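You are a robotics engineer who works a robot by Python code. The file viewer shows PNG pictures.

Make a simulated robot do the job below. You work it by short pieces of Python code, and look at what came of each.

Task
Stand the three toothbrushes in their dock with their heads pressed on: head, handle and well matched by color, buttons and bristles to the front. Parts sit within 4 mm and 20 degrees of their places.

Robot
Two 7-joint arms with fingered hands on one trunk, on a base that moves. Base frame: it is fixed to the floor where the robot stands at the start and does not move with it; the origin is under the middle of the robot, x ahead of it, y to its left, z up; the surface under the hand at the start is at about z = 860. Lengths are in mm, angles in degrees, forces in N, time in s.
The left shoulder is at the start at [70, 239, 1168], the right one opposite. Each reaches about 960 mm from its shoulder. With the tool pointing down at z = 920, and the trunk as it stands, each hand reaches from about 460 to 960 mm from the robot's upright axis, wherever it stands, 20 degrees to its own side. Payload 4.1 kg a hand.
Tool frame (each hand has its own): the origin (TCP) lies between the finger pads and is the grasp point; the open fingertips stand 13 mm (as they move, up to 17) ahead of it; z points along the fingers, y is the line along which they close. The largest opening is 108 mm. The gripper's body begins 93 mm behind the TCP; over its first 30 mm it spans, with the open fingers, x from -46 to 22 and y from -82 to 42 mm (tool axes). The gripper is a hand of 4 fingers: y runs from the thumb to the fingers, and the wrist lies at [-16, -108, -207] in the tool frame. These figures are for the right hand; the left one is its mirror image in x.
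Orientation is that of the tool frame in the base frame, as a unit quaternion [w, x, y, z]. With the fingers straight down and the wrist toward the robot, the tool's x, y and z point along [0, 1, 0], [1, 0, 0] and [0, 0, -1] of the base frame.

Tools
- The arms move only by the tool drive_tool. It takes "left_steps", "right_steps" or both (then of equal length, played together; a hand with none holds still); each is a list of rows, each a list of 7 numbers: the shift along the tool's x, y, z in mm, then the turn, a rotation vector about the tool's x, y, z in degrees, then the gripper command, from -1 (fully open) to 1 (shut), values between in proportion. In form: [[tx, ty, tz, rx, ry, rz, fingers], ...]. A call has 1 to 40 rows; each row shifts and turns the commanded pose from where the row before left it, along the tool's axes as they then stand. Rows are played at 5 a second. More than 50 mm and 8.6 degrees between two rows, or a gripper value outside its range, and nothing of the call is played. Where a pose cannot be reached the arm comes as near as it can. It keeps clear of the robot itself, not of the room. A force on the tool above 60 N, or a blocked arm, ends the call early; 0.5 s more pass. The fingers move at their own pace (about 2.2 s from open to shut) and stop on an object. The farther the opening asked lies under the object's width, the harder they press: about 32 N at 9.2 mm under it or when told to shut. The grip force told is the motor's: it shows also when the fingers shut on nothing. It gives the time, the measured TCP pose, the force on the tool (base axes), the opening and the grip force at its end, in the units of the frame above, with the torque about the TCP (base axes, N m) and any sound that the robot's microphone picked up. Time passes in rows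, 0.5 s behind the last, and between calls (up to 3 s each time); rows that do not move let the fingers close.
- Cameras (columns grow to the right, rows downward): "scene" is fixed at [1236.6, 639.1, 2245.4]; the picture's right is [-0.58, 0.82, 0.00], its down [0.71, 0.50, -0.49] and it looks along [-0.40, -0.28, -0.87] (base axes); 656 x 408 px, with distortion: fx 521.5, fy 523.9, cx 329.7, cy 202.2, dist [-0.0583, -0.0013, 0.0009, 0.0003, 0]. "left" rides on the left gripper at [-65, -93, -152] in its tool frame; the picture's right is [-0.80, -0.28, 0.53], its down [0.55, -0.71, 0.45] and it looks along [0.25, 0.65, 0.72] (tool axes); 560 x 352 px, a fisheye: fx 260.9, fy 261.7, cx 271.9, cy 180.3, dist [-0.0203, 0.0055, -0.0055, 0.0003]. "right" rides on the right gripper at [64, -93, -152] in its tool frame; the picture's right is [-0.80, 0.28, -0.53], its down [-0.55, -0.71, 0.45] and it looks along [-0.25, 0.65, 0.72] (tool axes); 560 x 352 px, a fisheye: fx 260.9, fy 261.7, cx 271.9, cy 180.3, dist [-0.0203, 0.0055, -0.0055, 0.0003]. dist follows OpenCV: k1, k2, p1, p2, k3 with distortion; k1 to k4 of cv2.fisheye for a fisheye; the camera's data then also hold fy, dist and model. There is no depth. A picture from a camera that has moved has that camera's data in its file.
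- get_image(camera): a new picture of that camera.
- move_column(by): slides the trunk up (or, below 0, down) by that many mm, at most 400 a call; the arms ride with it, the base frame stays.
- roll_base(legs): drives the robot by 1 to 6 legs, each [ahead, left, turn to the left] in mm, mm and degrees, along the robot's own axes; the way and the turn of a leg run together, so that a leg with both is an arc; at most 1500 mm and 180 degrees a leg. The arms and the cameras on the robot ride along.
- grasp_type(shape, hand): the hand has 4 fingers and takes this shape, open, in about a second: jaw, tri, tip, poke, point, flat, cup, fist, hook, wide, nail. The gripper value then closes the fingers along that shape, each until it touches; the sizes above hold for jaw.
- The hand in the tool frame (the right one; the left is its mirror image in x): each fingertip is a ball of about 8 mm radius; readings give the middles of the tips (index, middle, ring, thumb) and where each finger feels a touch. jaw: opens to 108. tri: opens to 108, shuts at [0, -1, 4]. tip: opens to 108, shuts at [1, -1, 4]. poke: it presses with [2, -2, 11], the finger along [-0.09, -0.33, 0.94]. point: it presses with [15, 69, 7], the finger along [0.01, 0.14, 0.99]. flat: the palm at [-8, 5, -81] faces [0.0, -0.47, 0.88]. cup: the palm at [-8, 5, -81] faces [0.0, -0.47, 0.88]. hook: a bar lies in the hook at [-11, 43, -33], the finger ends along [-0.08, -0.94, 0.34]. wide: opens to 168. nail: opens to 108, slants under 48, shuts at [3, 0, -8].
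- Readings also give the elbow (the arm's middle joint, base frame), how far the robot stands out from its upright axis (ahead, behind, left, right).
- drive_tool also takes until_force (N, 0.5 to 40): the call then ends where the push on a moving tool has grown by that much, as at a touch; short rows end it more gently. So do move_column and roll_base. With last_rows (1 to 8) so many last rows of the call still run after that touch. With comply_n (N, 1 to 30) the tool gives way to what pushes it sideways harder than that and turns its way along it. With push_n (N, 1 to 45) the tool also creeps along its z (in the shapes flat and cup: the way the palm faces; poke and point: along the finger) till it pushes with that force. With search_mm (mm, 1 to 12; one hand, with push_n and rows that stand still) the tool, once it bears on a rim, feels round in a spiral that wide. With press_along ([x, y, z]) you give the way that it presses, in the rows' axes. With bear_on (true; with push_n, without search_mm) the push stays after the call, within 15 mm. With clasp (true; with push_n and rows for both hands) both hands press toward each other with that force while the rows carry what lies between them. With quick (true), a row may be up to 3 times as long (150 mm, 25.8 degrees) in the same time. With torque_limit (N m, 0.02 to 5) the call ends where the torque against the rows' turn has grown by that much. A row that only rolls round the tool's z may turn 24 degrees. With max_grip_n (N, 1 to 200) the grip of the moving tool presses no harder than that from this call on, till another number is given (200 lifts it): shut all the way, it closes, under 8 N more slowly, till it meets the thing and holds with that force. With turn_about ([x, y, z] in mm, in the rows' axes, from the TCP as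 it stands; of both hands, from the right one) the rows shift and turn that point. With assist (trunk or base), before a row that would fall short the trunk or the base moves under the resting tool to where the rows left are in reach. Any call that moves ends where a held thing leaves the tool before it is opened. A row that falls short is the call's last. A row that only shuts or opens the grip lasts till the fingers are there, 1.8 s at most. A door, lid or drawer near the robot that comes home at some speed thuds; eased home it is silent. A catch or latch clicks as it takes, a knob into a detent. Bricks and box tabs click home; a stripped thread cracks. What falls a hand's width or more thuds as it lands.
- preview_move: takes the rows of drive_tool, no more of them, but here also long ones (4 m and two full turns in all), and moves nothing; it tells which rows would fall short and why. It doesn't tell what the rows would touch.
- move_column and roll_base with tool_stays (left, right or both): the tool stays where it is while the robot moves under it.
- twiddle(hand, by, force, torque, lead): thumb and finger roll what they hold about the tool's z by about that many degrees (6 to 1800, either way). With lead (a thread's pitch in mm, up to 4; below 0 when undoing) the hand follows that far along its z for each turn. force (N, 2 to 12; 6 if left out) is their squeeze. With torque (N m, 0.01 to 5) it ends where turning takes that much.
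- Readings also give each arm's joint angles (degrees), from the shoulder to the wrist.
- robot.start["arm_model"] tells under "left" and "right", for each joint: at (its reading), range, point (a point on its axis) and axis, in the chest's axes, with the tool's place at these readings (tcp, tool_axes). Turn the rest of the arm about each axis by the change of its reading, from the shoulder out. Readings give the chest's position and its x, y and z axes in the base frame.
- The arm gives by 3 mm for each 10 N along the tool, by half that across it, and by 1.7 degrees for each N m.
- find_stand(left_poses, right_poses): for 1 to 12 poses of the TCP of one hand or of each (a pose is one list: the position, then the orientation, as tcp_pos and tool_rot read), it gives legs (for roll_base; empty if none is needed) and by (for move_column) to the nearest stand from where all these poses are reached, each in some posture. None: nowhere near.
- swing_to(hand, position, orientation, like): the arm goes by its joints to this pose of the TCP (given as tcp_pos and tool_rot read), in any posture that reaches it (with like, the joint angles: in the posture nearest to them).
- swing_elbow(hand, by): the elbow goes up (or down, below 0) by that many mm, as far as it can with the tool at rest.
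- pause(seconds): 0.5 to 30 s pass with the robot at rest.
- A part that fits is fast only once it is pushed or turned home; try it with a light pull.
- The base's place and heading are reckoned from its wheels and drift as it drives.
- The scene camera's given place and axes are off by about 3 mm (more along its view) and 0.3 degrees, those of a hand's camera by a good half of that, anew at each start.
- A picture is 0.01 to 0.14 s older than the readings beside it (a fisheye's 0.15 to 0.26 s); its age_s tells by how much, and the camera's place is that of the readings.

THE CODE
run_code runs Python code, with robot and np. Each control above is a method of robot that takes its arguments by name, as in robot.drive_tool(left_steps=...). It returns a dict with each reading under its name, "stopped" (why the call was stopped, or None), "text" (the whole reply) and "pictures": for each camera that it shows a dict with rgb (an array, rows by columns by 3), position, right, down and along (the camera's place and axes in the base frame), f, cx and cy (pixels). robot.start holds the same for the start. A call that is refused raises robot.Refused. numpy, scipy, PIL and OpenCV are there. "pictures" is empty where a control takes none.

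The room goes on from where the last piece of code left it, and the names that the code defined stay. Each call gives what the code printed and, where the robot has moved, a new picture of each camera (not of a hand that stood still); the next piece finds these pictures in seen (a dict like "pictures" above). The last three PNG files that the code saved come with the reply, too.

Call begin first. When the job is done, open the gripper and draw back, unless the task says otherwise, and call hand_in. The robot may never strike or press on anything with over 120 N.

Request:
begin()

```text
The code runs in /workdir/runs/start0.
time: 0.0
left_tcp_pos: [457.4, 530.0, 1199.1]
left_tool_rot: [0.0, 0.707, 0.707, -0.001]
left_contact_force: [-0.4, -0.7, 0.3]
left_torque: [0.01, 0.03, 0.0]
left_gripper_width: 107.5
left_finger_force: 0.0
left_shape: jaw
left_fingertips: [[-9.1, 61.1, 4.5], [10.2, 62.0, 3.8], [27.8, 62.3, 0.0], [7.2, -61.2, 1.8]]
left_joint angles: [0.2, 89.5, 41.7, 119.7, 92.0, -94.4, 29.5]
left_elbow: [94.0, 623.5, 1185.6]
right_tcp_pos: [599.9, -18.3, 1138.8]
right_tool_rot: [0.0, 0.707, 0.707, -0.001]
right_contact_force: [0.4, -0.2, -0.2]
right_torque: [0.02, -0.02, -0.01]
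right_gripper_width: 107.8
right_finger_force: 0.1
right_shape: jaw
right_fingertips: [[9.2, 60.7, 4.5], [-10.2, 61.7, 4.9], [-28.0, 61.9, 0.2], [-6.9, -61.0, 2.2]]
right_joint angles: [98.4, 45.2, -62.2, 98.1, -108.3, 92.9, -108.1]
right_elbow: [437.8, -361.5, 1301.8]
trunk travel left (down, up): [-675.0, 265.0]
robot x, y, heading: [-0.1, 3.4, -0.1]
stands out: [682.0, 289.0, 694.0, 427.0]
chest position: [4.9, 1.7, 1168.3]
chest axes: [[1.0, 0.0, -0.0034], [0.0, 1.0, -0.0018], [0.0034, 0.0018, 1.0]]
at 0 s; pictures: scene, right, left
```

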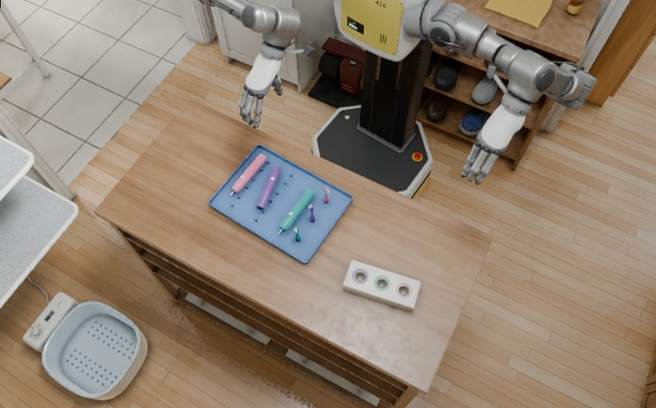

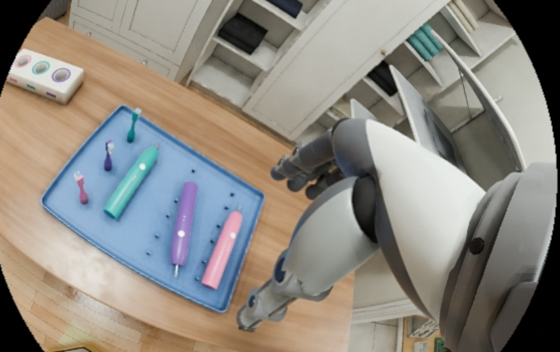

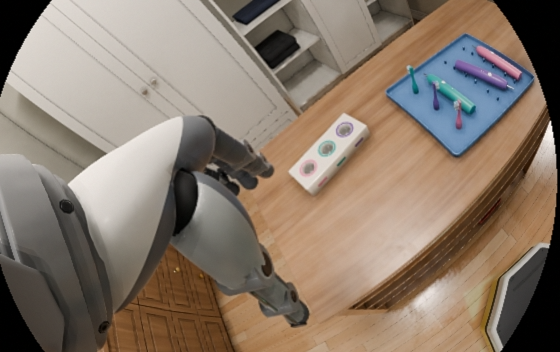

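```python
import numpy as np, cv2
from PIL import Image
from scipy.spatial.transform import Rotation as Rot
np.set_printoptions(precision=3,suppress=True,linewidth=150)
S=robot.start
print(S.keys())
for k,v in S['pictures'].items():
    print(k,{a:(b if a!='rgb' else b.shape) for a,b in v.items()})
print(S['arm_model'])
def crop(p,box,s,name):
    im=Image.fromarray(np.asarray(p['rgb']).astype(np.uint8)).crop(box)
    im=im.resize((im.width*s,im.height*s),Image.BICUBIC); im.save(name)
P0=S['pictures']
crop(P0['scene'],(190,130,440,330),5,'a.png')
crop(P0['right'],(0,30,290,330),4,'b.png')
crop(P0['left'],(270,20,560,210),4,'c.png')
```

```text
dict_keys(['stopped', 'text', 'time', 'left_tcp_pos', 'left_tool_rot', 'left_contact_force', 'left_torque', 'left_gripper_width', 'left_finger_force', 'left_shape', 'left_fingertips', 'left_joint angles', 'left_elbow', 'right_tcp_pos', 'right_tool_rot', 'right_contact_force', 'right_torque', 'right_gripper_width', 'right_finger_force', 'right_shape', 'right_fingertips', 'right_joint angles', 'right_elbow', 'trunk travel left (down, up)', 'robot x, y, heading', 'stands out', 'chest position', 'chest axes', 'pictures', 'arm_model'])
scene {'position': array([1236.6,  639.1, 2245.4]), 'right': array([-0.576,  0.818,  0.   ]), 'down': array([ 0.715,  0.503, -0.486]), 'along': array([-0.397, -0.28 , -0.874]), 'f': 521.5, 'cx': 329.7, 'cy': 202.2, 'fy': 523.9, 'dist': array([-0.058, -0.001,  0.001,  0.   ,  0.   ]), 'model': 'radial', 'age_s': 0.091, 'rgb': (408, 656, 3)}
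right {'position': array([ 507.2,   46. , 1291. ]), 'right': array([ 0.282, -0.797,  0.533]), 'down': array([-0.707, -0.549, -0.446]), 'along': array([ 0.648, -0.251, -0.719]), 'f': 260.9, 'cx': 271.9, 'cy': 180.3, 'fy': 261.7, 'dist': array([-0.02 ,  0.005, -0.005,  0.   ]), 'model': 'fisheye', 'age_s': 0.198, 'rgb': (352, 560, 3)}
left {'position': array([ 363.2,  465.6, 1350. ]), 'right': array([-0.282, -0.798, -0.532]), 'down': array([-0.706,  0.548, -0.448]), 'along': array([ 0.649,  0.249, -0.719]), 'f': 260.9, 'cx': 271.9, 'cy': 180.3, 'fy': 261.7, 'dist': array([-0.02 ,  0.005, -0.005,  0.   ]), 'model': 'fisheye', 'age_s': 0.161, 'rgb': (352, 560, 3)}
{'left': {'at': [0.2, 89.49, 41.75, 119.74, 91.96, -94.41, 29.52], 'range': [[-66.0, 170.0], [-23.0, 147.0], [-147.0, 147.0], [2.0, 144.0], [-164.0, 164.0], [-115.0, 115.0], [-172.0, 172.0]], 'point': [[66.1, 163.6, 0.8], [66.1, 237.2, 0.9], [66.3, 352.0, 0.1], [89.9, 620.2, 19.4], [169.5, 595.6, 91.6], [339.5, 541.6, 242.8], [372.8, 541.8, 199.0]], 'axis': [[0.001, -0.9548, -0.2972], [1.0, -0.001, 0.0067], [-0.0011, -1.0, 0.0071], [0.6709, -0.006, -0.7416], [-0.6433, 0.4927, -0.586], [-0.3916, -0.8695, -0.3011], [-0.6064, -0.0022, 0.7951]], 'slides': [False, False, False, False, False, False, False], 'tcp': [448.9, 526.0, 36.4], 'tool_axes': [[-0.0003, 1.0, 0.0026], [1.0, 0.0002, 0.0058], [0.0058, 0.0026, -1.0]]}, 'right': {'at': [98.36, 45.24, -62.22, 98.14, -108.35, 92.88, -108.09], 'range': [[-66.0, 170.0], [-23.0, 147.0], [-147.0, 147.0], [2.0, 144.0], [-164.0, 164.0], [-115.0, 115.0], [-172.0, 172.0]], 'point': [[66.1, -167.7, 0.2], [87.5, -234.0, 24.0], [187.7, -281.3, 54.3], [432.3, -363.3, 133.5], [483.9, -271.9, 167.2], [483.1, -38.6, 181.4], [516.5, -38.5, 137.7]], 'axis': [[-0.001, -0.9559, 0.2938], [0.1485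, -0.2907, -0.9452], [0.8722, -0.4119, 0.2637], [-0.3486, -0.1453, 0.926], [0.2161, 0.9488, 0.2302], [-0.7559, 0.3118, -0.5756], [0.6063, 0.002, -0.7952]], 'slides': [False, False, False, False, False, False, False], 'tcp': [592.5, -21.9, -24.9], 'tool_axes': [[-0.0001, 1.0, 0.0024], [1.0, 0.0001, 0.0057], [0.0057, 0.0024, -1.0]]}}
at 0 s; pictures: a.png, b.png, c.png
```

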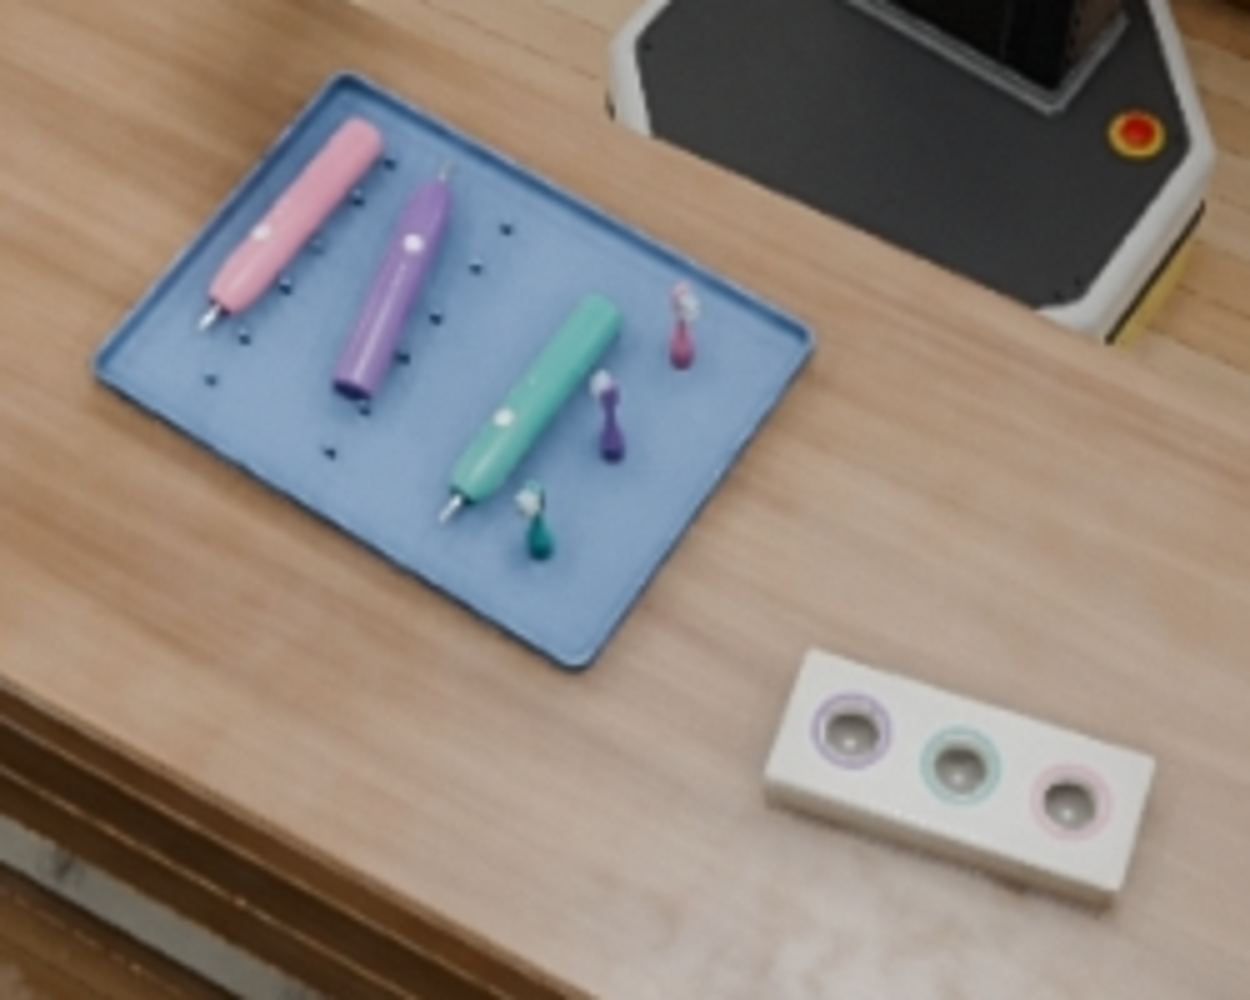

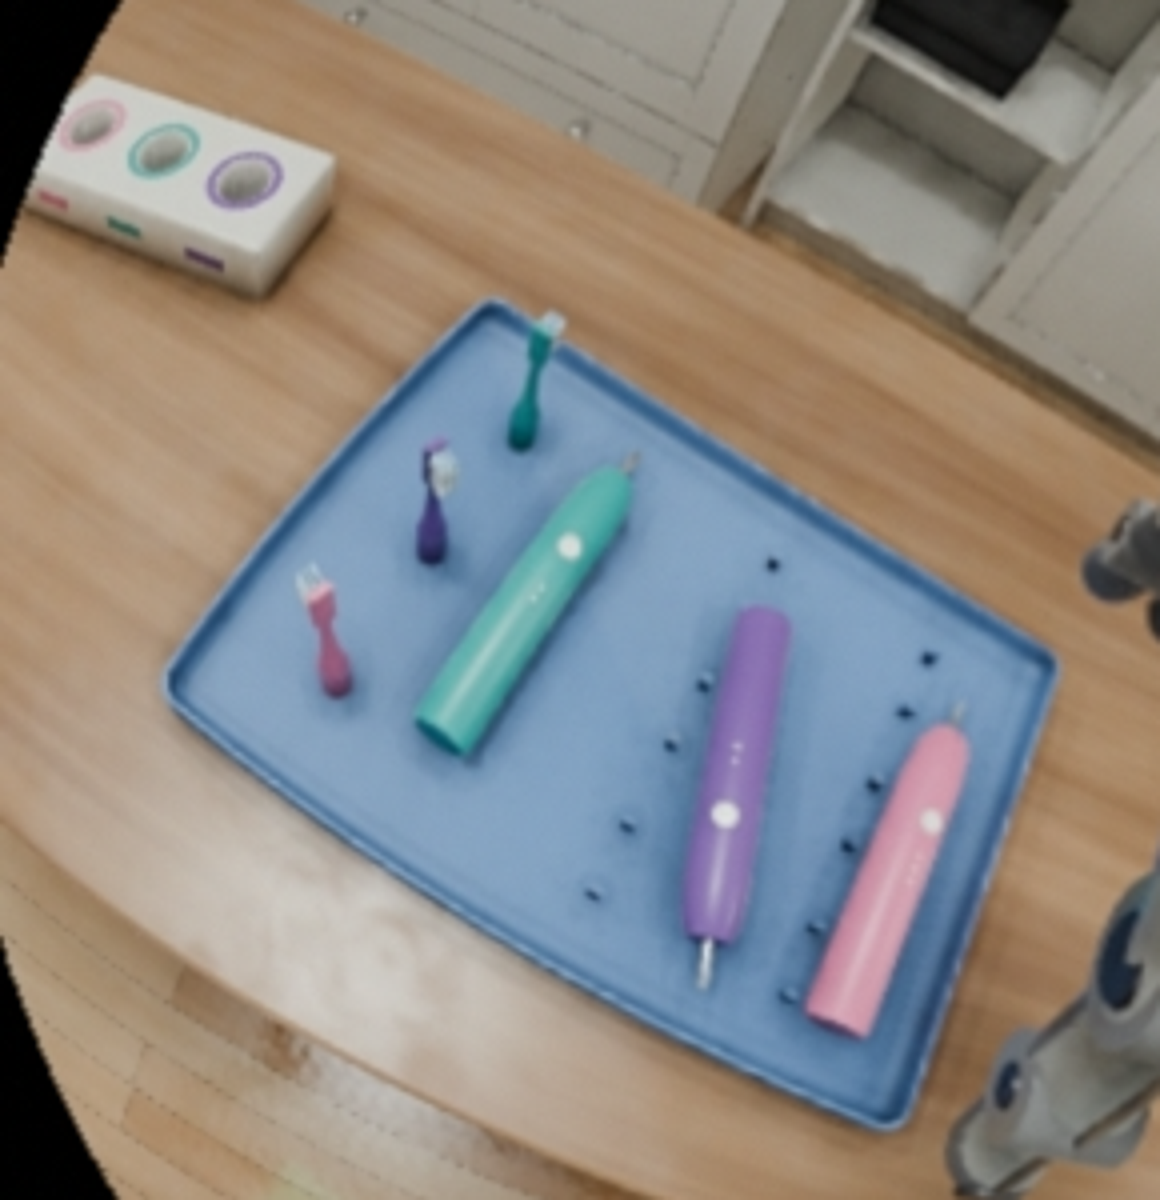

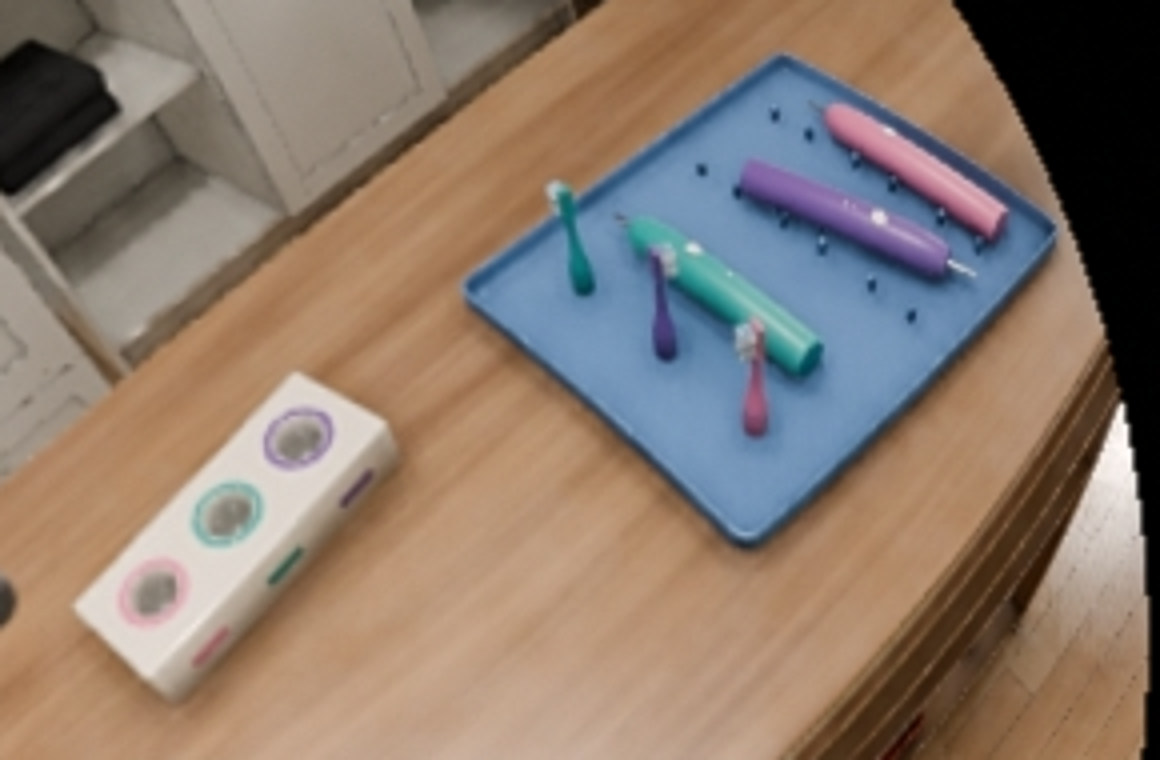

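```python
def Rc(p): return np.array([p['right'],p['down'],p['along']],float)
def Kc(p): return np.array([[p['f'],0,p['cx']],[0,p.get('fy',p['f']),p['cy']],[0,0,1.]])
def ray(p,uv):
    uv=np.array(uv,float).reshape(-1,1,2)
    if p['model']=='fisheye':
        x=(uv[:,0,0]-p['cx'])/p['f']; y=(uv[:,0,1]-p['cy'])/p['fy']
        td=np.hypot(x,y); th=td.copy(); k=p['dist']
        for _ in range(20):
            th=td/(1+k[0]*th**2+k[1]*th**4+k[2]*th**6+k[3]*th**8)
        s=np.sin(th)/np.maximum(td,1e-9)
        d=np.stack([x*s,y*s,np.cos(th)],1)
    else:
        n=cv2.undistortPoints(uv,Kc(p),np.array(p['dist'],float)).reshape(-1,2)
        d=np.c_[n,np.ones(len(n))]
    d=d@Rc(p); d/=np.linalg.norm(d,axis=1,keepdims=True)
    return d[0] if len(d)==1 else d
def proj(p,X):
    X=np.array(X,float); one=X.ndim==1; X=X.reshape(-1,3)
    c=(X-p['position'])@Rc(p).T
    if p['model']=='fisheye':
        r=np.hypot(c[:,0],c[:,1]); th=np.arctan2(r,c[:,2]); k=p['dist']
        td=th*(1+k[0]*th**2+k[1]*th**4+k[2]*th**6+k[3]*th**8)
        uv=np.stack([p['cx']+p['f']*td*c[:,0]/np.maximum(r,1e-9),p['cy']+p['fy']*td*c[:,1]/np.maximum(r,1e-9)],1)
    else:
        uv=cv2.projectPoints(c,np.zeros(3),np.zeros(3),Kc(p),np.array(p['dist'],float))[0].reshape(-1,2)
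    return uv[0] if one else uv
def onz(p,uv,z):
    d=ray(p,uv); return p['position']+d*(z-p['position'][2])/d[2]
def tri(obs):
    A=np.zeros((3,3));b=np.zeros(3)
    for p,uv in obs:
        d=ray(p,uv);M=np.eye(3)-np.outer(d,d);A+=M;b+=M@p['position']
    X=np.linalg.solve(A,b)
    return X,[np.round(proj(p,X)-uv,1).tolist() for p,uv in obs]
def un(box,s,uv): return (box[0]+(uv[0]+.5)/s-.5,box[1]+(uv[1]+.5)/s-.5)
a=lambda u,v:(P0['scene'],un((190,130),5,(u,v)))
b=lambda u,v:(P0['right'],un((0,30),4,(u,v)))
c=lambda u,v:(P0['left'],un((270,20),4,(u,v)))
pts={'wellP':[a(851,731),b(245,180),c(298,438)],
'wellG':[a(960,766),b(163,150),c(227,514)],
'wellK':[a(1070,802),b(93,125),c(153,592)],
'btnP':[a(413,243),b(725,815),c(879,217)],
'btnG':[a(504,417),b(569,546),c(694,248)],
'btnK':[a(261,233),b(931,821),c(889,131)],
'tipP':[a(449,162),b(703,988),c(975,275)],
'tipG':[a(441,521),b(636,455),c(613,216)],
'tipK':[a(201,329),b(961,703),c(810,102)],
'hbG':[a(540,548),b(521,438),c(582,285)],
'hbP':[a(612,452),b(431,551),c(665,350)],
'hbK':[a(681,358),b(337,684),c(756,425)],
'htG':[a(535,484),b(541,328),c(565,186)],
'htP':[a(609,380),b(433,444),c(657,250)],
'htK':[a(681,288),b(318,592),c(757,322)],
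'tray1':[a(812,340),b(168,685),c(745,545)],
'tray2':[a(578,668),b(490,300),c(465,292)],
'tray3':[a(95,368),b(1057,660),c(782,55)],
'tray4':[a(342,72),b(897,1128),c(1057,235)],
'peg1':[a(330,453),b(772,564),c(701,170)],
'peg2':[a(506,229),b(593,895),c(911,316)],
'peg3':[a(211,380),b(928,659),c(775,115)],
'dk1':[a(812,650),b(262,255),c(388,422)],
'dk2':[a(767,772),b(333,155),c(298,373)],
}
for k,o in pts.items(): print(k,*tri(o))
```

```text
wellP [768.938 409.554 903.103] [[-0.3, 0.8], [-1.0, -0.8], [1.3, -0.2]]
wellG [751.56  469.029 903.499] [[-0.3, 0.7], [-0.8, -0.7], [1.2, -0.0]]
wellK [734.978 528.098 903.114] [[-0.5, 0.7], [-0.9, -0.8], [1.1, 0.1]]
btnP [659.606  19.489 896.242] [[-0.0, 1.3], [-1.3, -0.8], [1.7, -0.8]]
btnG [721.973 136.115 896.278] [[-0.1, 1.1], [-1.2, -0.9], [1.6, -0.5]]
btnK [706.721 -60.391 895.866] [[0.2, 1.3], [-0.7, -0.4], [1.3, -0.8]]
tipP [595.047  -5.243 883.187] [[-0.2, 1.3], [-1.7, -0.4], [1.6, -0.9]]
tipG [791.481 142.74  881.751] [[0.1, 1.3], [-0.9, -1.3], [2.0, -0.5]]
tipK [774.857 -53.102 884.53 ] [[0.1, 1.1], [-0.8, -0.6], [1.3, -0.6]]
hbG [768.393 195.64  871.108] [[-0.0, 1.1], [-1.0, -1.2], [1.9, -0.3]]
hbP [693.862 192.406 869.669] [[-0.2, 1.1], [-1.2, -1.2], [1.9, -0.3]]
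hbK [618.777 188.519 869.23 ] [[-0.4, 1.1], [-1.5, -1.2], [1.9, -0.2]]
htG [766.192 195.267 952.416] [[-0.3, 0.7], [-0.9, -1.1], [1.4, -0.1]]
htP [691.248 192.035 952.508] [[-0.0, 1.4], [-1.6, -0.6], [1.8, -1.0]]
htK [618.539 188.661 950.956] [[-0.5, 1.2], [-1.8, -1.4], [2.1, -0.3]]
tray1 [566.862 248.416 875.066] [[-0.4, 1.4], [-2.1, -0.1], [1.7, -0.9]]
tray2 [816.668 259.073 877.427] [[-0.0, 0.8], [-1.1, 0.1], [0.7, -0.8]]
tray3 [830.737 -90.209 881.266] [[0.0, 1.0], [-1.0, -0.5], [1.1, -0.7]]
tray4 [ 579.646 -103.253  876.822] [[0.1, 2.3], [-1.7, 0.6], [1.8, -1.8]]
peg1 [790.581  57.785 872.102] [[0.1, 1.0], [-0.7, -0.9], [1.5, -0.4]]
peg2 [608.23   49.378 871.759] [[-0.0, 1.4], [-1.3, -0.9], [2.0, -0.7]]
peg3 [793.888 -31.656 872.634] [[0.1, 1.0], [-0.7, -0.6], [1.2, -0.6]]
dk1 [742.292 363.047 900.193] [[-1.2, 0.9], [-1.9, -1.1], [1.4, 0.1]]
dk2 [814.039 384.845 902.868] [[-0.3, 0.6], [-0.9, -0.2], [0.7, -0.3]]
at 0 s; pictures: none, as the robot has not moved
```

```python
import time
from scipy.optimize import least_squares
ST=dict(S); GR={'left':-1.,'right':-1.}
def upd(r):
    for k,v in r.items():
        if k!='pictures': ST[k]=v
    return r
def q2R(q): return Rot.from_quat([q[1],q[2],q[3],q[0]]).as_matrix()
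def R2q(R):
    q=Rot.from_matrix(R).as_quat(); return [float(q[3]),float(q[0]),float(q[1]),float(q[2])]
def pose(h): return np.array(ST[h+'_tcp_pos'],float),q2R(ST[h+'_tool_rot'])
def nrm(v): v=np.array(v,float); return v/np.linalg.norm(v)
def Rxz(x,z):
    z=nrm(z); x=np.array(x,float); x=nrm(x-z*(x@z)); return np.c_[x,np.cross(z,x),z]
def Ryz(y,z):
    z=nrm(z); y=np.array(y,float); y=nrm(y-z*(y@z)); return np.c_[np.cross(y,z),y,z]
def rv(ax,deg): return Rot.from_rotvec(nrm(ax)*np.radians(deg)).as_matrix()
def mkrows(p0,R0,way,g,step=25,ang=6):
    rows=[];p,R=np.array(p0,float),R0
    for p1,R1 in way:
        p1=np.array(p1,float); w=Rot.from_matrix(R.T@R1).as_rotvec()
        n=max(1,int(np.ceil(max(np.linalg.norm(p1-p)/step,np.degrees(np.linalg.norm(w))/ang))))
        d=(p1-p)/n; dR=Rot.from_rotvec(w/n).as_matrix()
        for i in range(n):
            rows.append([*map(float,R.T@d),*map(float,np.degrees(w/n)),float(g)]); R=R@dR
        p,R=p1,R1
    return rows
def brief(h,r=None):
    r=r or ST
    print(h,'t',r.get('time'),'stop',r.get('stopped'),'p',r[h+'_tcp_pos'],'F',r[h+'_contact_force'],'T',r[h+'_torque'],'w',r[h+'_gripper_width'],'gf',r[h+'_finger_force'],'q',r[h+'_joint angles'])
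    for l in r['text'].split('\n'):
        if any(s in l.lower() for s in ['sound','heard','click','thud','short','touch','mean','felt','sank']): print('   >',l)
def go(h,p=None,R=None,g=None,step=25,ang=6,way=None,quiet=False,**kw):
    p0,R0=pose(h)
    if g is not None: GR[h]=g
    if way is None: way=[(p0 if p is None else p,R0 if R is None else R)]
    rows=mkrows(p0,R0,way,GR[h],step,ang)
    for i in range(0,len(rows),40):
        r=upd(robot.drive_tool(**{h+'_steps':rows[i:i+40]},**kw))
        if r['stopped']: break
    if not quiet: brief(h,r)
    return r
AM=S['arm_model']
def fk(h,q,chest=None):
    m=AM[h]; R=np.eye(3); t=np.zeros(3); pts=[]
    for i in range(7):
        P=np.array(m['point'][i]); pts.append(R@P+t)
        Ri=rv(m['axis'][i],q[i]-m['at'][i]); t=R@(P-Ri@P)+t; R=R@Ri
    Cp=np.array(ST['chest position']) if chest is None else np.array(chest); CA=np.array(ST['chest axes']).T
    return CA@(R@np.array(m['tcp'])+t)+Cp, CA@R@np.array(m['tool_axes']).T, np.array(pts)@CA.T+Cp
def ik(h,p,R,q0,chest=None,w=0.02,qref=None):
    lo,hi=np.array(AM[h]['range']).T; q0=np.clip(q0,lo+1.1,hi-1.1); qref=q0 if qref is None else qref
    def f(q):
        a,b,_=fk(h,q,chest); return np.r_[a-p,200*Rot.from_matrix(b@R.T).as_rotvec(),w*(q-qref)]
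    s=least_squares(f,q0,bounds=(lo+1,hi-1),max_nfev=60); return s.x,np.linalg.norm(s.fun[:6])
def iks(h,p,R,n=12,chest=None):
    lo,hi=np.array(AM[h]['range']).T; out=[]; rng=np.random.default_rng(0)
    for i in range(n):
        q,e=ik(h,np.array(p,float),R,lo+(hi-lo)*rng.uniform(.1,.9,7),chest,w=0.01,qref=(lo+hi)/2)
        if e<2 and not any(np.abs(q-o).max()<10 for o in out): out.append(q)
    for q in out: print('  ',np.round(q),'margin',np.round(np.minimum(q-lo,hi-q).min()),'elbow',np.round(fk(h,q,chest)[2][3]),'wrist',np.round(fk(h,q,chest)[2][5]))
    return out
for h in AM: print(fk(h,AM[h]['at'])[:2])
back=nrm([.961,.275,0])
t=time.time()
print('L green');iks('left',[700,135,880],Rxz([-1,-.1,0],[0,0,-1]))
print('L pink');iks('left',[690,-62,880],Rxz([-1,-.1,0],[0,0,-1]))
print('L purple');iks('left',[680,27,880],Rxz([.94,.34,0],[0,0,-1]))
print('L dock');iks('left',[751,469,980],Rxz([0,0,-1],back))
print('R green');iks('right',[700,135,880],Rxz([1,.1,0],[0,0,-1]))
print('R pink');iks('right',[690,-62,880],Rxz([1,.1,0],[0,0,-1]))
print('R purple');iks('right',[680,27,880],Rxz([-.94,-.34,0],[0,0,-1]))
print('R dock');iks('right',[751,469,980],Rxz([0,0,1],back))
print(time.time()-t)
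```

```text
(array([ 453.924,  527.766, 1202.227]), array([[-0.   ,  1.   ,  0.002],
       [ 1.   ,  0.   ,  0.001],
       [ 0.001,  0.002, -1.   ]]))
(array([ 597.315,  -20.245, 1141.425]), array([[-0.   ,  1.   ,  0.002],
       [ 1.   ,  0.   ,  0.001],
       [ 0.001,  0.002, -1.   ]]))
L green
   [  59.  -22.   32.   75.  104.  113. -109.] margin 1.0 elbow [368.  57. 984.] wrist [ 695.   26. 1087.]
   [113. -22. 140.  70.  37.  65. -92.] margin 1.0 elbow [ 385.  -16. 1226.] wrist [ 695.   26. 1087.]
   [  80.   27.  -81.   76.   73. -114.  159.] margin 1.0 elbow [ 471.  281. 1138.] wrist [ 695.   26. 1087.]
   [  61.  -19.   20.   52.  -58. -114.   97.] margin 1.0 elbow [378.  65. 991.] wrist [ 695.   26. 1087.]
   [  94.   24. -106.   51.  -89.   97.  -42.] margin 18.0 elbow [ 476.  240. 1216.] wrist [ 695.   26. 1087.]
L pink
   [ 82. -22.  38.  29. 117. 114. -72.] margin 1.0 elbow [ 402.   22. 1102.] wrist [ 685. -172. 1087.]
   [100. -22. 125.  23.  44.  97. -66.] margin 1.0 elbow [ 404.    8. 1165.] wrist [ 685. -171. 1087.]
   [  86.   -9.  -74.   31.   65. -114.  149.] margin 1.0 elbow [ 422.   47. 1118.] wrist [ 685. -171. 1087.]
   [  85.  -17.  -52.   16.   37. -113.  139.] margin 2.0 elbow [ 396.   10. 1111.] wrist [ 685. -171. 1087.]
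L purple
   [ 101.   39. -130.   83.    2.   19.   99.] margin 17.0 elbow [ 455.  328. 1275.] wrist [ 658.  134. 1087.]
   [ 111.  -22.  137.   71.  -64.  -79. -104.] margin 1.0 elbow [ 389.  -12. 1216.] wrist [ 659.  134. 1087.]
   [ 69.  39. -68.  70. -80.  52. 145.] margin 27.0 elbow [ 438.  382. 1105.] wrist [ 658.  134. 1087.]
   [  57.   30.  -39.   70. -103.   70.  144.] margin 28.0 elbow [ 418.  353. 1018.] wrist [ 658.  134. 1087.]
   [ 115.   23. -141.   76. -152.  -26.  -85.] margin 6.0 elbow [ 448.  210. 1337.] wrist [ 659.  134. 1087.]
   [ 52.  26. -37.  93.  65. -77. -14.] margin 38.0 elbow [404. 340. 983.] wrist [ 658.  134. 1087.]
   [ 72.  42. -73.  95.  85. -48.  -6.] margin 49.0 elbow [ 436.  394. 1126.] wrist [ 658.  134. 1087.]
L dock
   [ 24.  10.  14. 102. 126.  56. -46.] margin 33.0 elbow [263. 300. 838.] wrist [582. 308. 964.]
   [  50.  -22.   75.   86. -147.   -5. -171.] margin 1.0 elbow [335.  86. 923.] wrist [582. 308. 963.]
   [ 26.   8.   8.  80. -72. -53. 160.] margin 12.0 elbow [274. 283. 842.] wrist [582. 308. 964.]
   [ 80. -22. 107.  83. -57.  12.  75.] margin 1.0 elbow [ 401.   44. 1058.] wrist [582. 308. 964.]
   [  52.   59.  -79.   90.  -12.  -97. -152.] margin 18.0 elbow [ 334.  511. 1067.] wrist [582. 308. 964.]
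   [ 30.  -7.  34. 102. 122.  37. -61.] margin 16.0 elbow [280. 194. 845.] wrist [582. 308. 964.]
   [ 25.  19.  -6.  81. -62. -64. 165.] margin 7.0 elbow [270. 344. 854.] wrist [582. 308. 964.]
R green
R pink
   [  81.   20.  -80.   76.   69. -114.  154.] margin 1.0 elbow [ 472. -239. 1130.] wrist [ 663.   44. 1087.]
   [  97.   17. -108.   51.  -88.   94.  -46.] margin 21.0 elbow [ 473. -192. 1222.] wrist [ 663.   44. 1087.]
R purple
   [ 83.  25. -94.  46. -38.  66.  90.] margin 44.0 elbow [ 473. -271. 1148.] wrist [ 732.  -69. 1087.]
   [  62.    7.   -9.   42. -123.   99.   95.] margin 16.0 elbow [ 437. -208. 1018.] wrist [ 732.  -69. 1087.]
   [  95.  -22.  104.   44.  -50. -102. -112.] margin 1.0 elbow [ 408.  -18. 1146.] wrist [ 732.  -69. 1087.]
   [ 107.   13. -138.   49. -163.  -60. -102.] margin 1.0 elbow [ 461. -154. 1267.] wrist [ 732.  -69. 1087.]
   [ 62.  11. -28.  67.  76. -96. -59.] margin 19.0 elbow [ 437. -231. 1015.] wrist [ 732.  -69. 1087.]
R dock
15.29542326927185
at 0 s; pictures: none, as the robot has not moved
```

```python
PICS=[]
def snap(cam,tag=''):
    r=robot.get_image(camera=cam)
    p=dict(r['pictures'][cam]); p['cam']=cam; p['tag']=tag
    if cam!='scene': p['tcp'],p['R']=pose(cam)
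    p['L']=pose('left'); p['Rt']=pose('right')
    PICS.append(p); return p
def virt(p,X,half=60,size=800,up=(0,0,1)):
    X=np.array(X,float); d=X-p['position']; D=np.linalg.norm(d); d/=D
    r=nrm(np.cross(d,up)); dn=np.cross(d,r); f=size/2/half*D
    v=dict(position=p['position'],right=r,down=dn,along=d,f=f,fy=f,cx=size/2,cy=size/2,dist=np.zeros(5),model='radial')
    u,w=np.meshgrid(np.arange(size),np.arange(size))
    Q=p['position']+100*(d+((u-size/2)/f)[...,None]*r+((w-size/2)/f)[...,None]*dn)
    m=proj(p,Q.reshape(-1,3)).reshape(size,size,2).astype(np.float32)
    v['rgb']=cv2.remap(np.asarray(p['rgb']).astype(np.uint8),m[...,0],m[...,1],cv2.INTER_CUBIC); return v
def save(name,*ims):
    Image.fromarray(np.hstack([i['rgb'] if isinstance(i,dict) else i for i in ims])).save(name)
Rd=Rxz([0,1,0],[0,0,-1])
go('right',[700,10,1030],Rd)
go('left',[680,560,1010],Rd)
robot.pause(seconds=0.5)
r1=snap('right');l1=snap('left')
save('a.png',virt(r1,[700,70,880],190,1100))
save('b.png',virt(l1,[751,469,900],120,1000))
```

```text
right t 2.5 stop None p [699.6, 10.1, 1032.4] F [0.0, 0.0, 1.0] T [0.0, 0.01, -0.01] w 107.8 gf 0.0 q [91.3, 35.8, -68.4, 81.1, -117.8, 80.3, -114.8]
left t 5.4 stop None p [679.3, 560.9, 1010.7] F [-0.2, -0.5, -1.3] T [0.03, -0.02, 0.02] w 107.8 gf 0.0 q [38.5, 75.7, -22.1, 91.8, 70.3, -69.8, 19.4]
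at 6 s; pictures: scene, right, left, a.png, b.png
```

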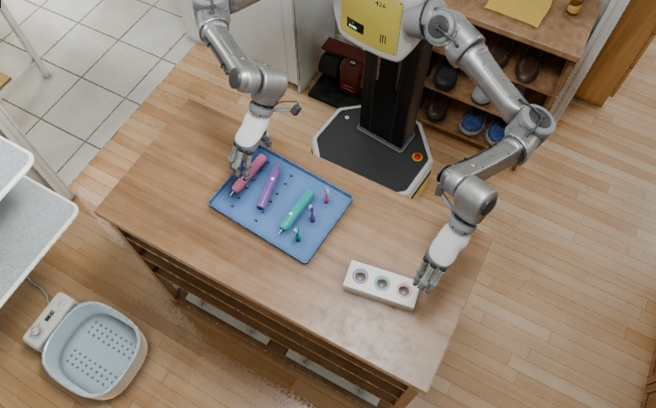

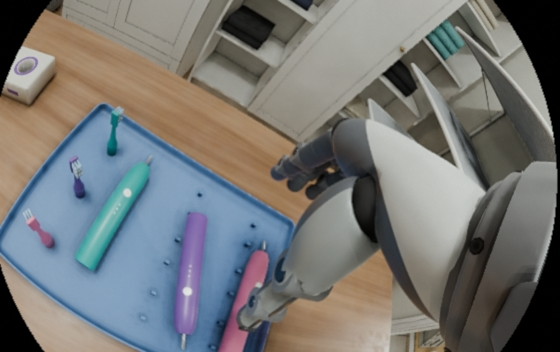

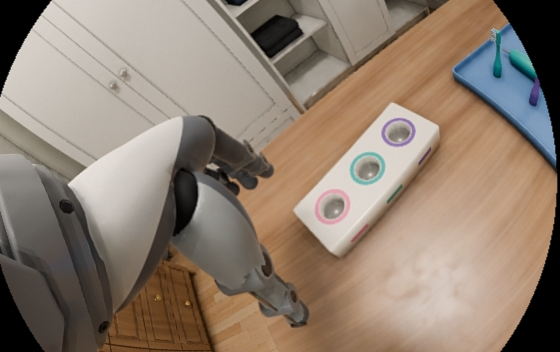

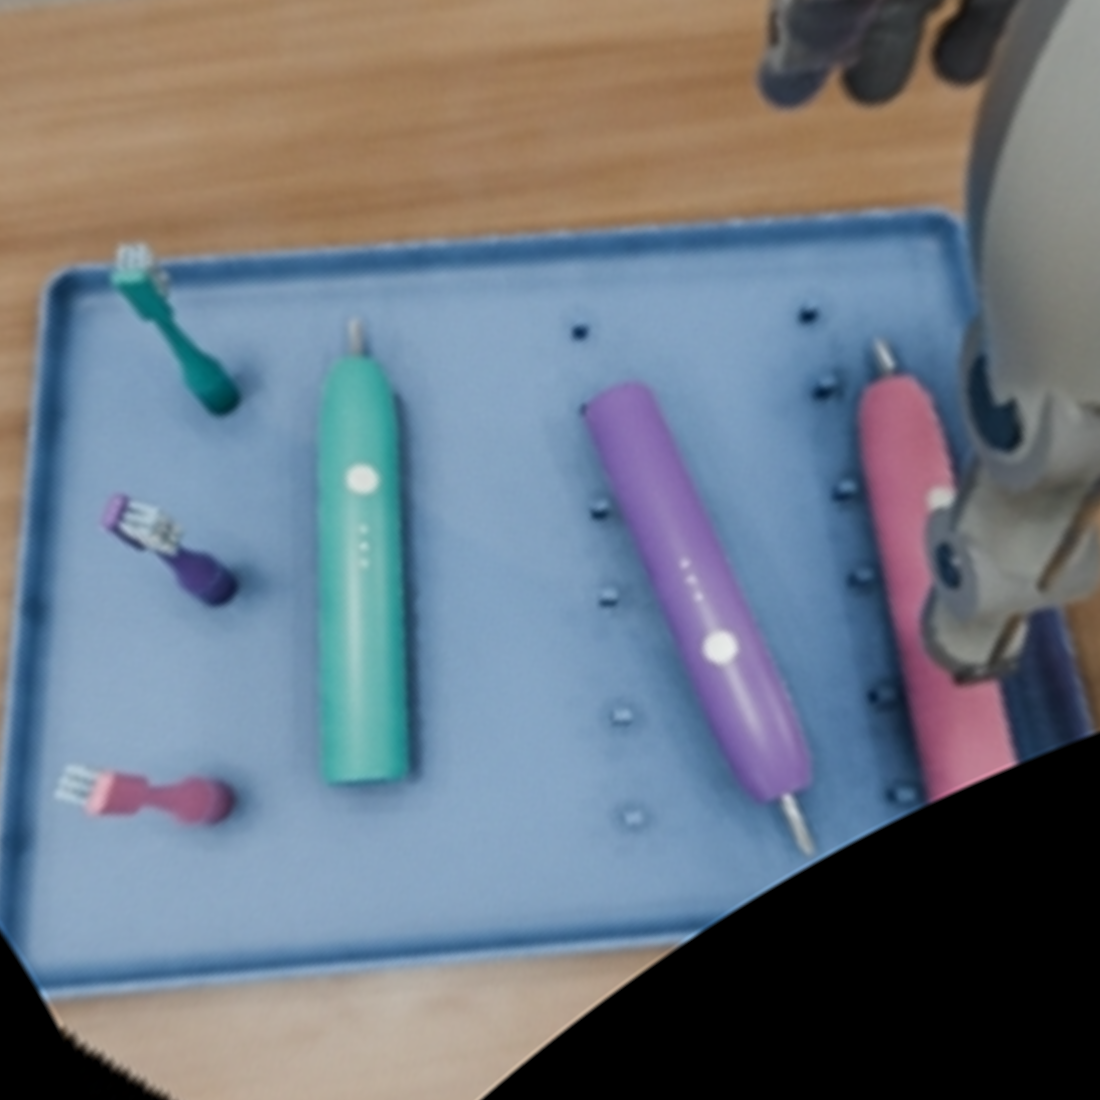

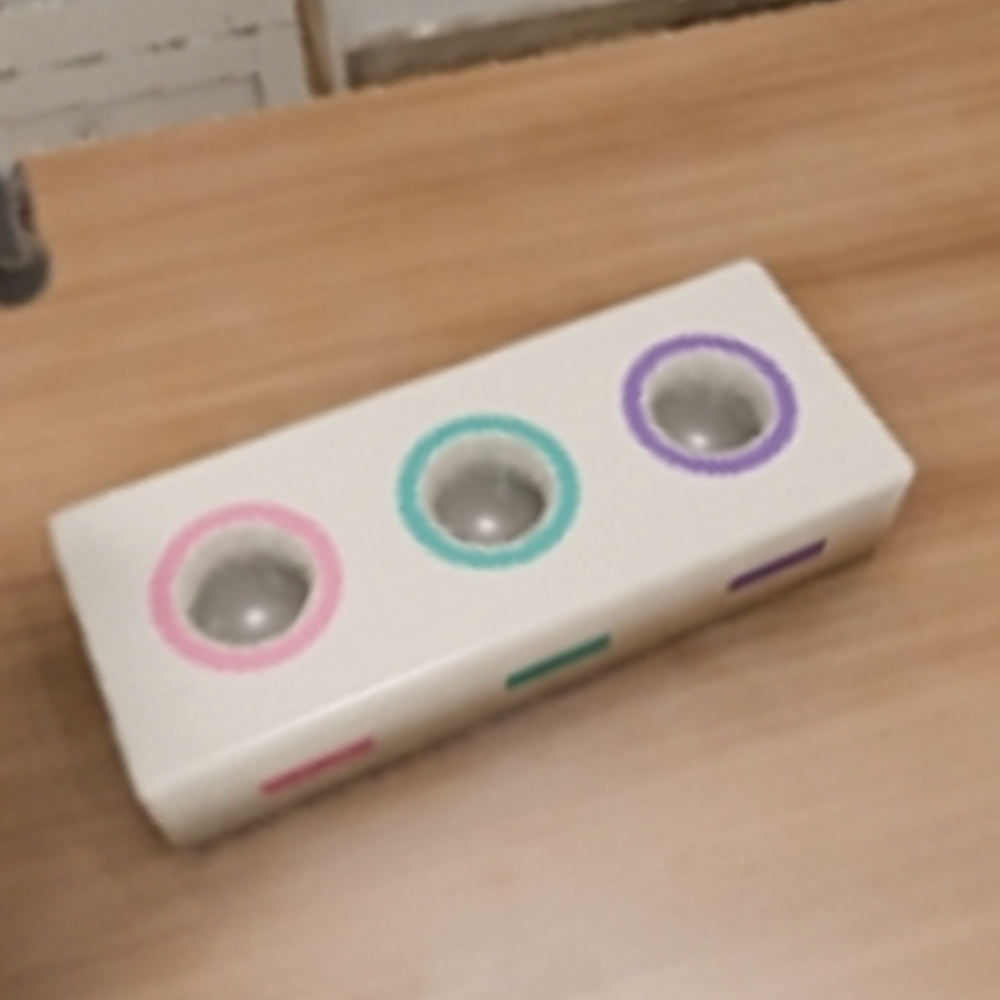

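```python
def still(h,n=3):
    return upd(robot.drive_tool(**{h+'_steps':[[0,0,0,0,0,0,GR[h]]]*n}))
print(ST['left_tool_rot'],ST['left_tcp_pos'],l1['position'],l1['along'].tolist())
go('left',[800,560,1000],rv([0,1,0],15)@Rd); still('left'); l2=snap('left')
go('right',[740,100,1010],rv([0,1,0],15)@Rd); still('right'); r2=snap('right')
go('right',[700,-110,1000],rv([0,1,0],10)@Rd); still('right'); r3=snap('right')
save('a.png',virt(r2,[700,120,880],150,1100,up=(1,0,0)))
save('b.png',virt(l2,[751,469,900],120,1000,up=(1,0,0)))
save('c.png',virt(r3,[700,0,880],150,1100,up=(1,0,0)))
```

```text
[-0.001, 0.707, 0.708, -0.004] [679.3, 560.9, 1010.7] [ 586.6  496.  1161.2] [0.6511, 0.2481, -0.7174]
left t 7.4 stop None p [794.1, 562.6, 1001.8] F [-0.1, 0.6, -0.6] T [-0.06, 0.02, 0.01] w 107.8 gf 0.1 q [76.6, 49.4, -40.5, 27.7, 68.1, -77.3, -10.0]
   > left hand out of reach, approached as far as the arm can: row 5 (row 5: the arm is stretched; short by 9.0 mm and 1.0 degrees)
right t 10.4 stop None p [739.9, 98.3, 1009.4] F [0.3, -0.5, 0.4] T [-0.02, -0.01, 0.01] w 107.8 gf 0.0 q [94.7, 14.6, -66.1, 41.1, -108.2, 80.8, -134.8]
right t 13.9 stop None p [698.9, -109.0, 1000.2] F [-0.2, 0.2, -0.1] T [-0.01, -0.05, 0.0] w 107.8 gf 0.1 q [82.7, 47.0, -65.1, 81.0, -109.5, 79.6, -128.5]
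at 15 s; pictures: scene, right, left, a.png, b.png, c.png
```

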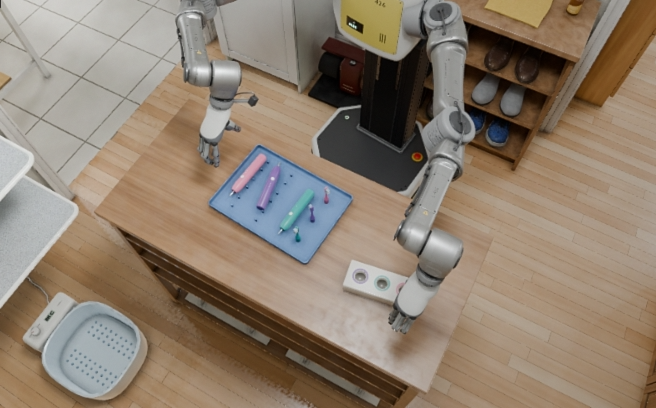

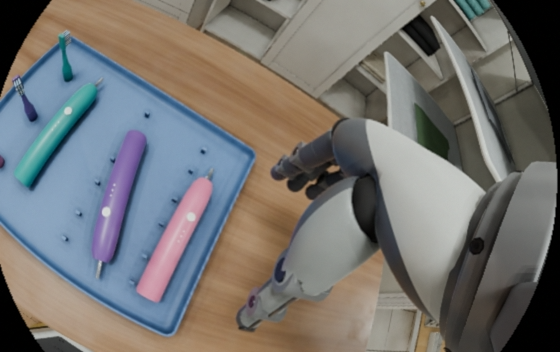

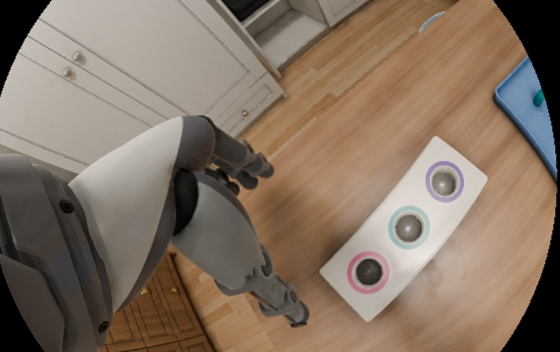

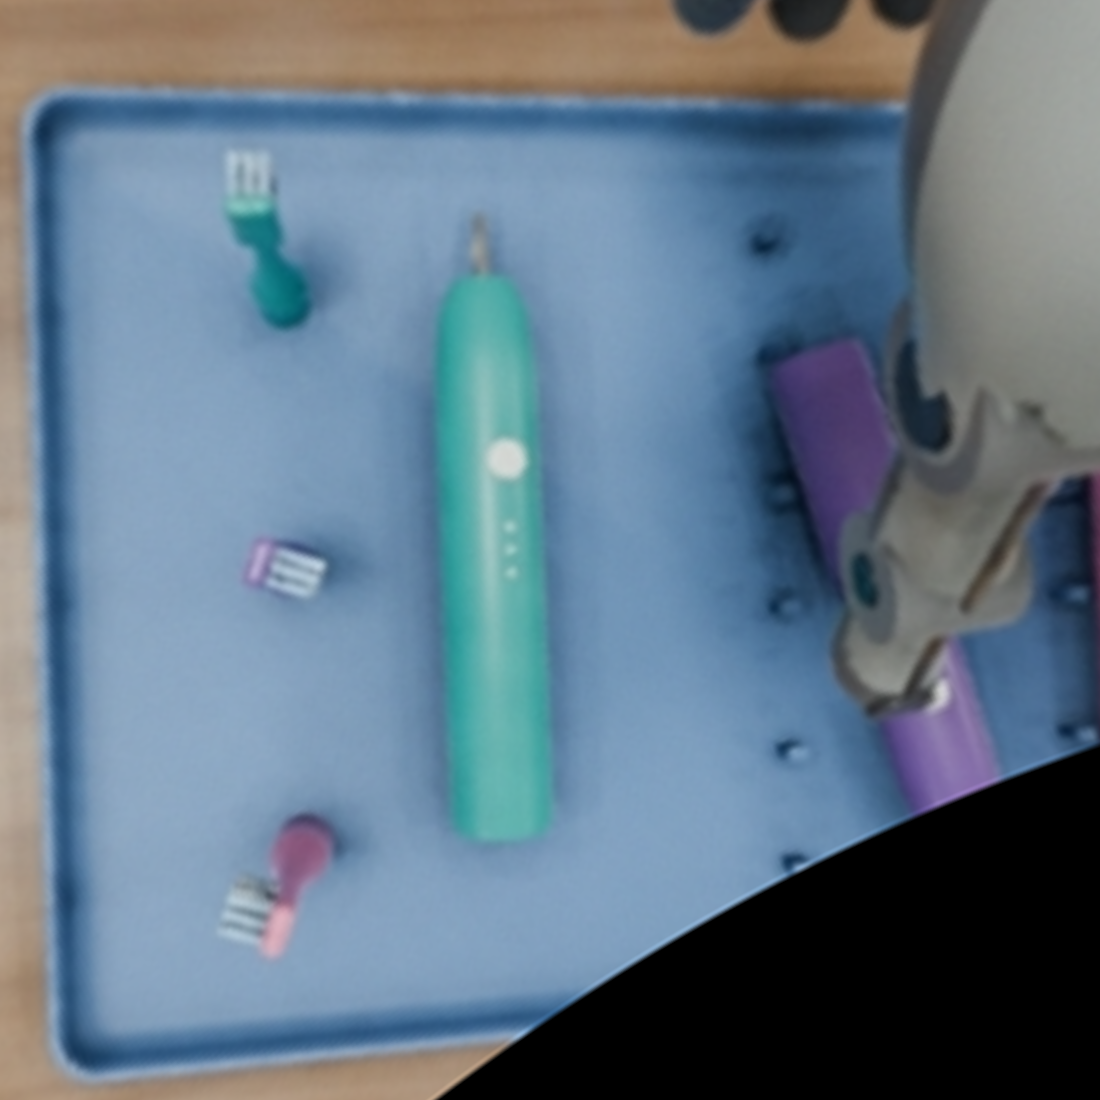

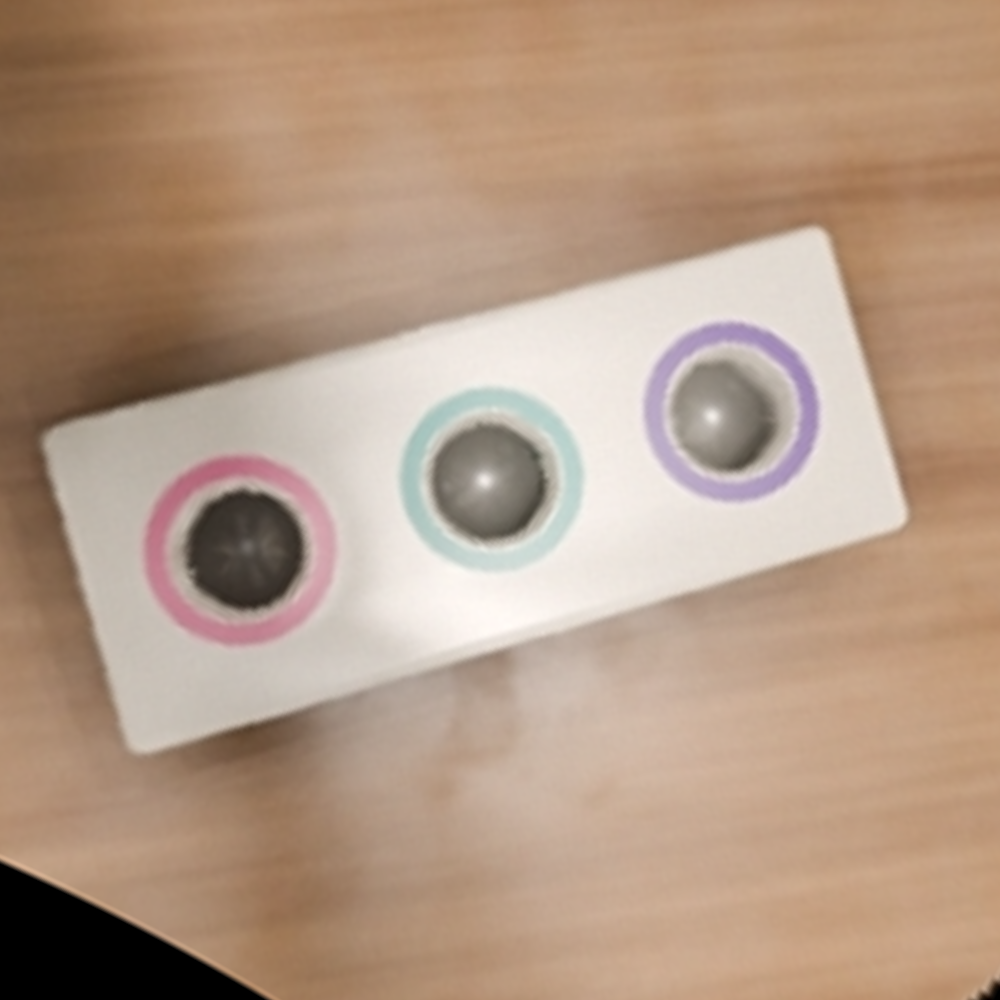

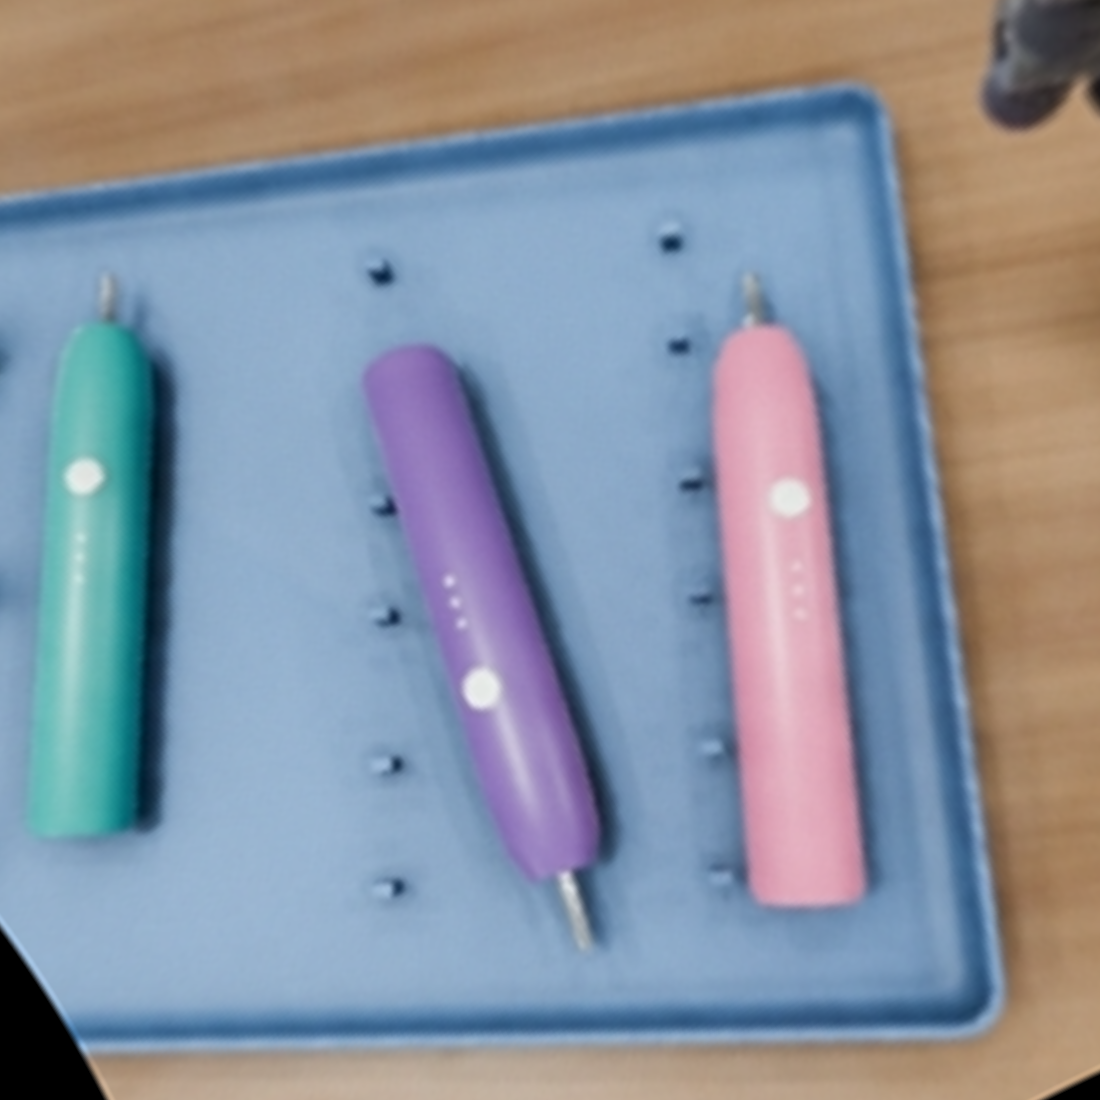

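```python
go('right',[620,-280,1080],Rd); still('right'); r4=snap('right')
go('left',[700,480,1040],Rd); still('left'); l3=snap('left')
go('left',[700,300,1020],Rd); still('left'); l4=snap('left')
Rp=Rxz([.94,.34,0],[0,0,-1])
go('left',[680,150,1030],rv([0,0,1],-35)@Rd); still('left'); l5=snap('left')
go('left',[660,40,1020],Rp); still('left'); l6=snap('left')
save('a.png',virt(l4,[700,170,890],130,1100,up=(1,0,0)))
save('b.png',virt(l5,[700,70,880],190,1100,up=(1,0,0)))
save('c.png',virt(l6,[700,70,880],190,1100,up=(1,0,0)))
```

```text
right t 17.5 stop None p [621.6, -278.6, 1080.9] F [-0.6, -0.3, 0.6] T [0.01, 0.0, 0.0] w 107.8 gf 0.0 q [77.3, 78.4, -57.8, 105.4, -104.6, 73.8, -132.7]
left t 20.6 stop None p [698.1, 477.6, 1043.8] F [0.0, -0.4, -1.0] T [-0.01, 0.01, 0.02] w 107.8 gf 0.1 q [42.3, 62.3, -13.5, 97.0, 57.7, -86.2, 24.6]
left t 23.4 stop None p [698.0, 299.7, 1018.2] F [0.2, -0.1, -0.4] T [0.01, -0.01, 0.01] w 107.8 gf 0.0 q [47.8, 49.5, -25.2, 109.4, 45.5, -94.8, 44.1]
left t 26.9 stop None p [677.6, 149.2, 1031.4] F [-0.6, 0.6, -0.1] T [-0.01, -0.02, 0.0] w 107.8 gf 0.0 q [54.7, 41.9, -29.1, 111.1, 59.1, -89.2, 24.1]
left t 29.8 stop None p [659.2, 43.0, 1017.1] F [0.1, -0.1, 0.4] T [0.0, -0.01, 0.03] w 107.8 gf 0.1 q [61.1, 33.5, -33.1, 102.0, 75.1, -86.0, -3.9]
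at 31 s; pictures: scene, right, left, a.png, b.png, c.png
```

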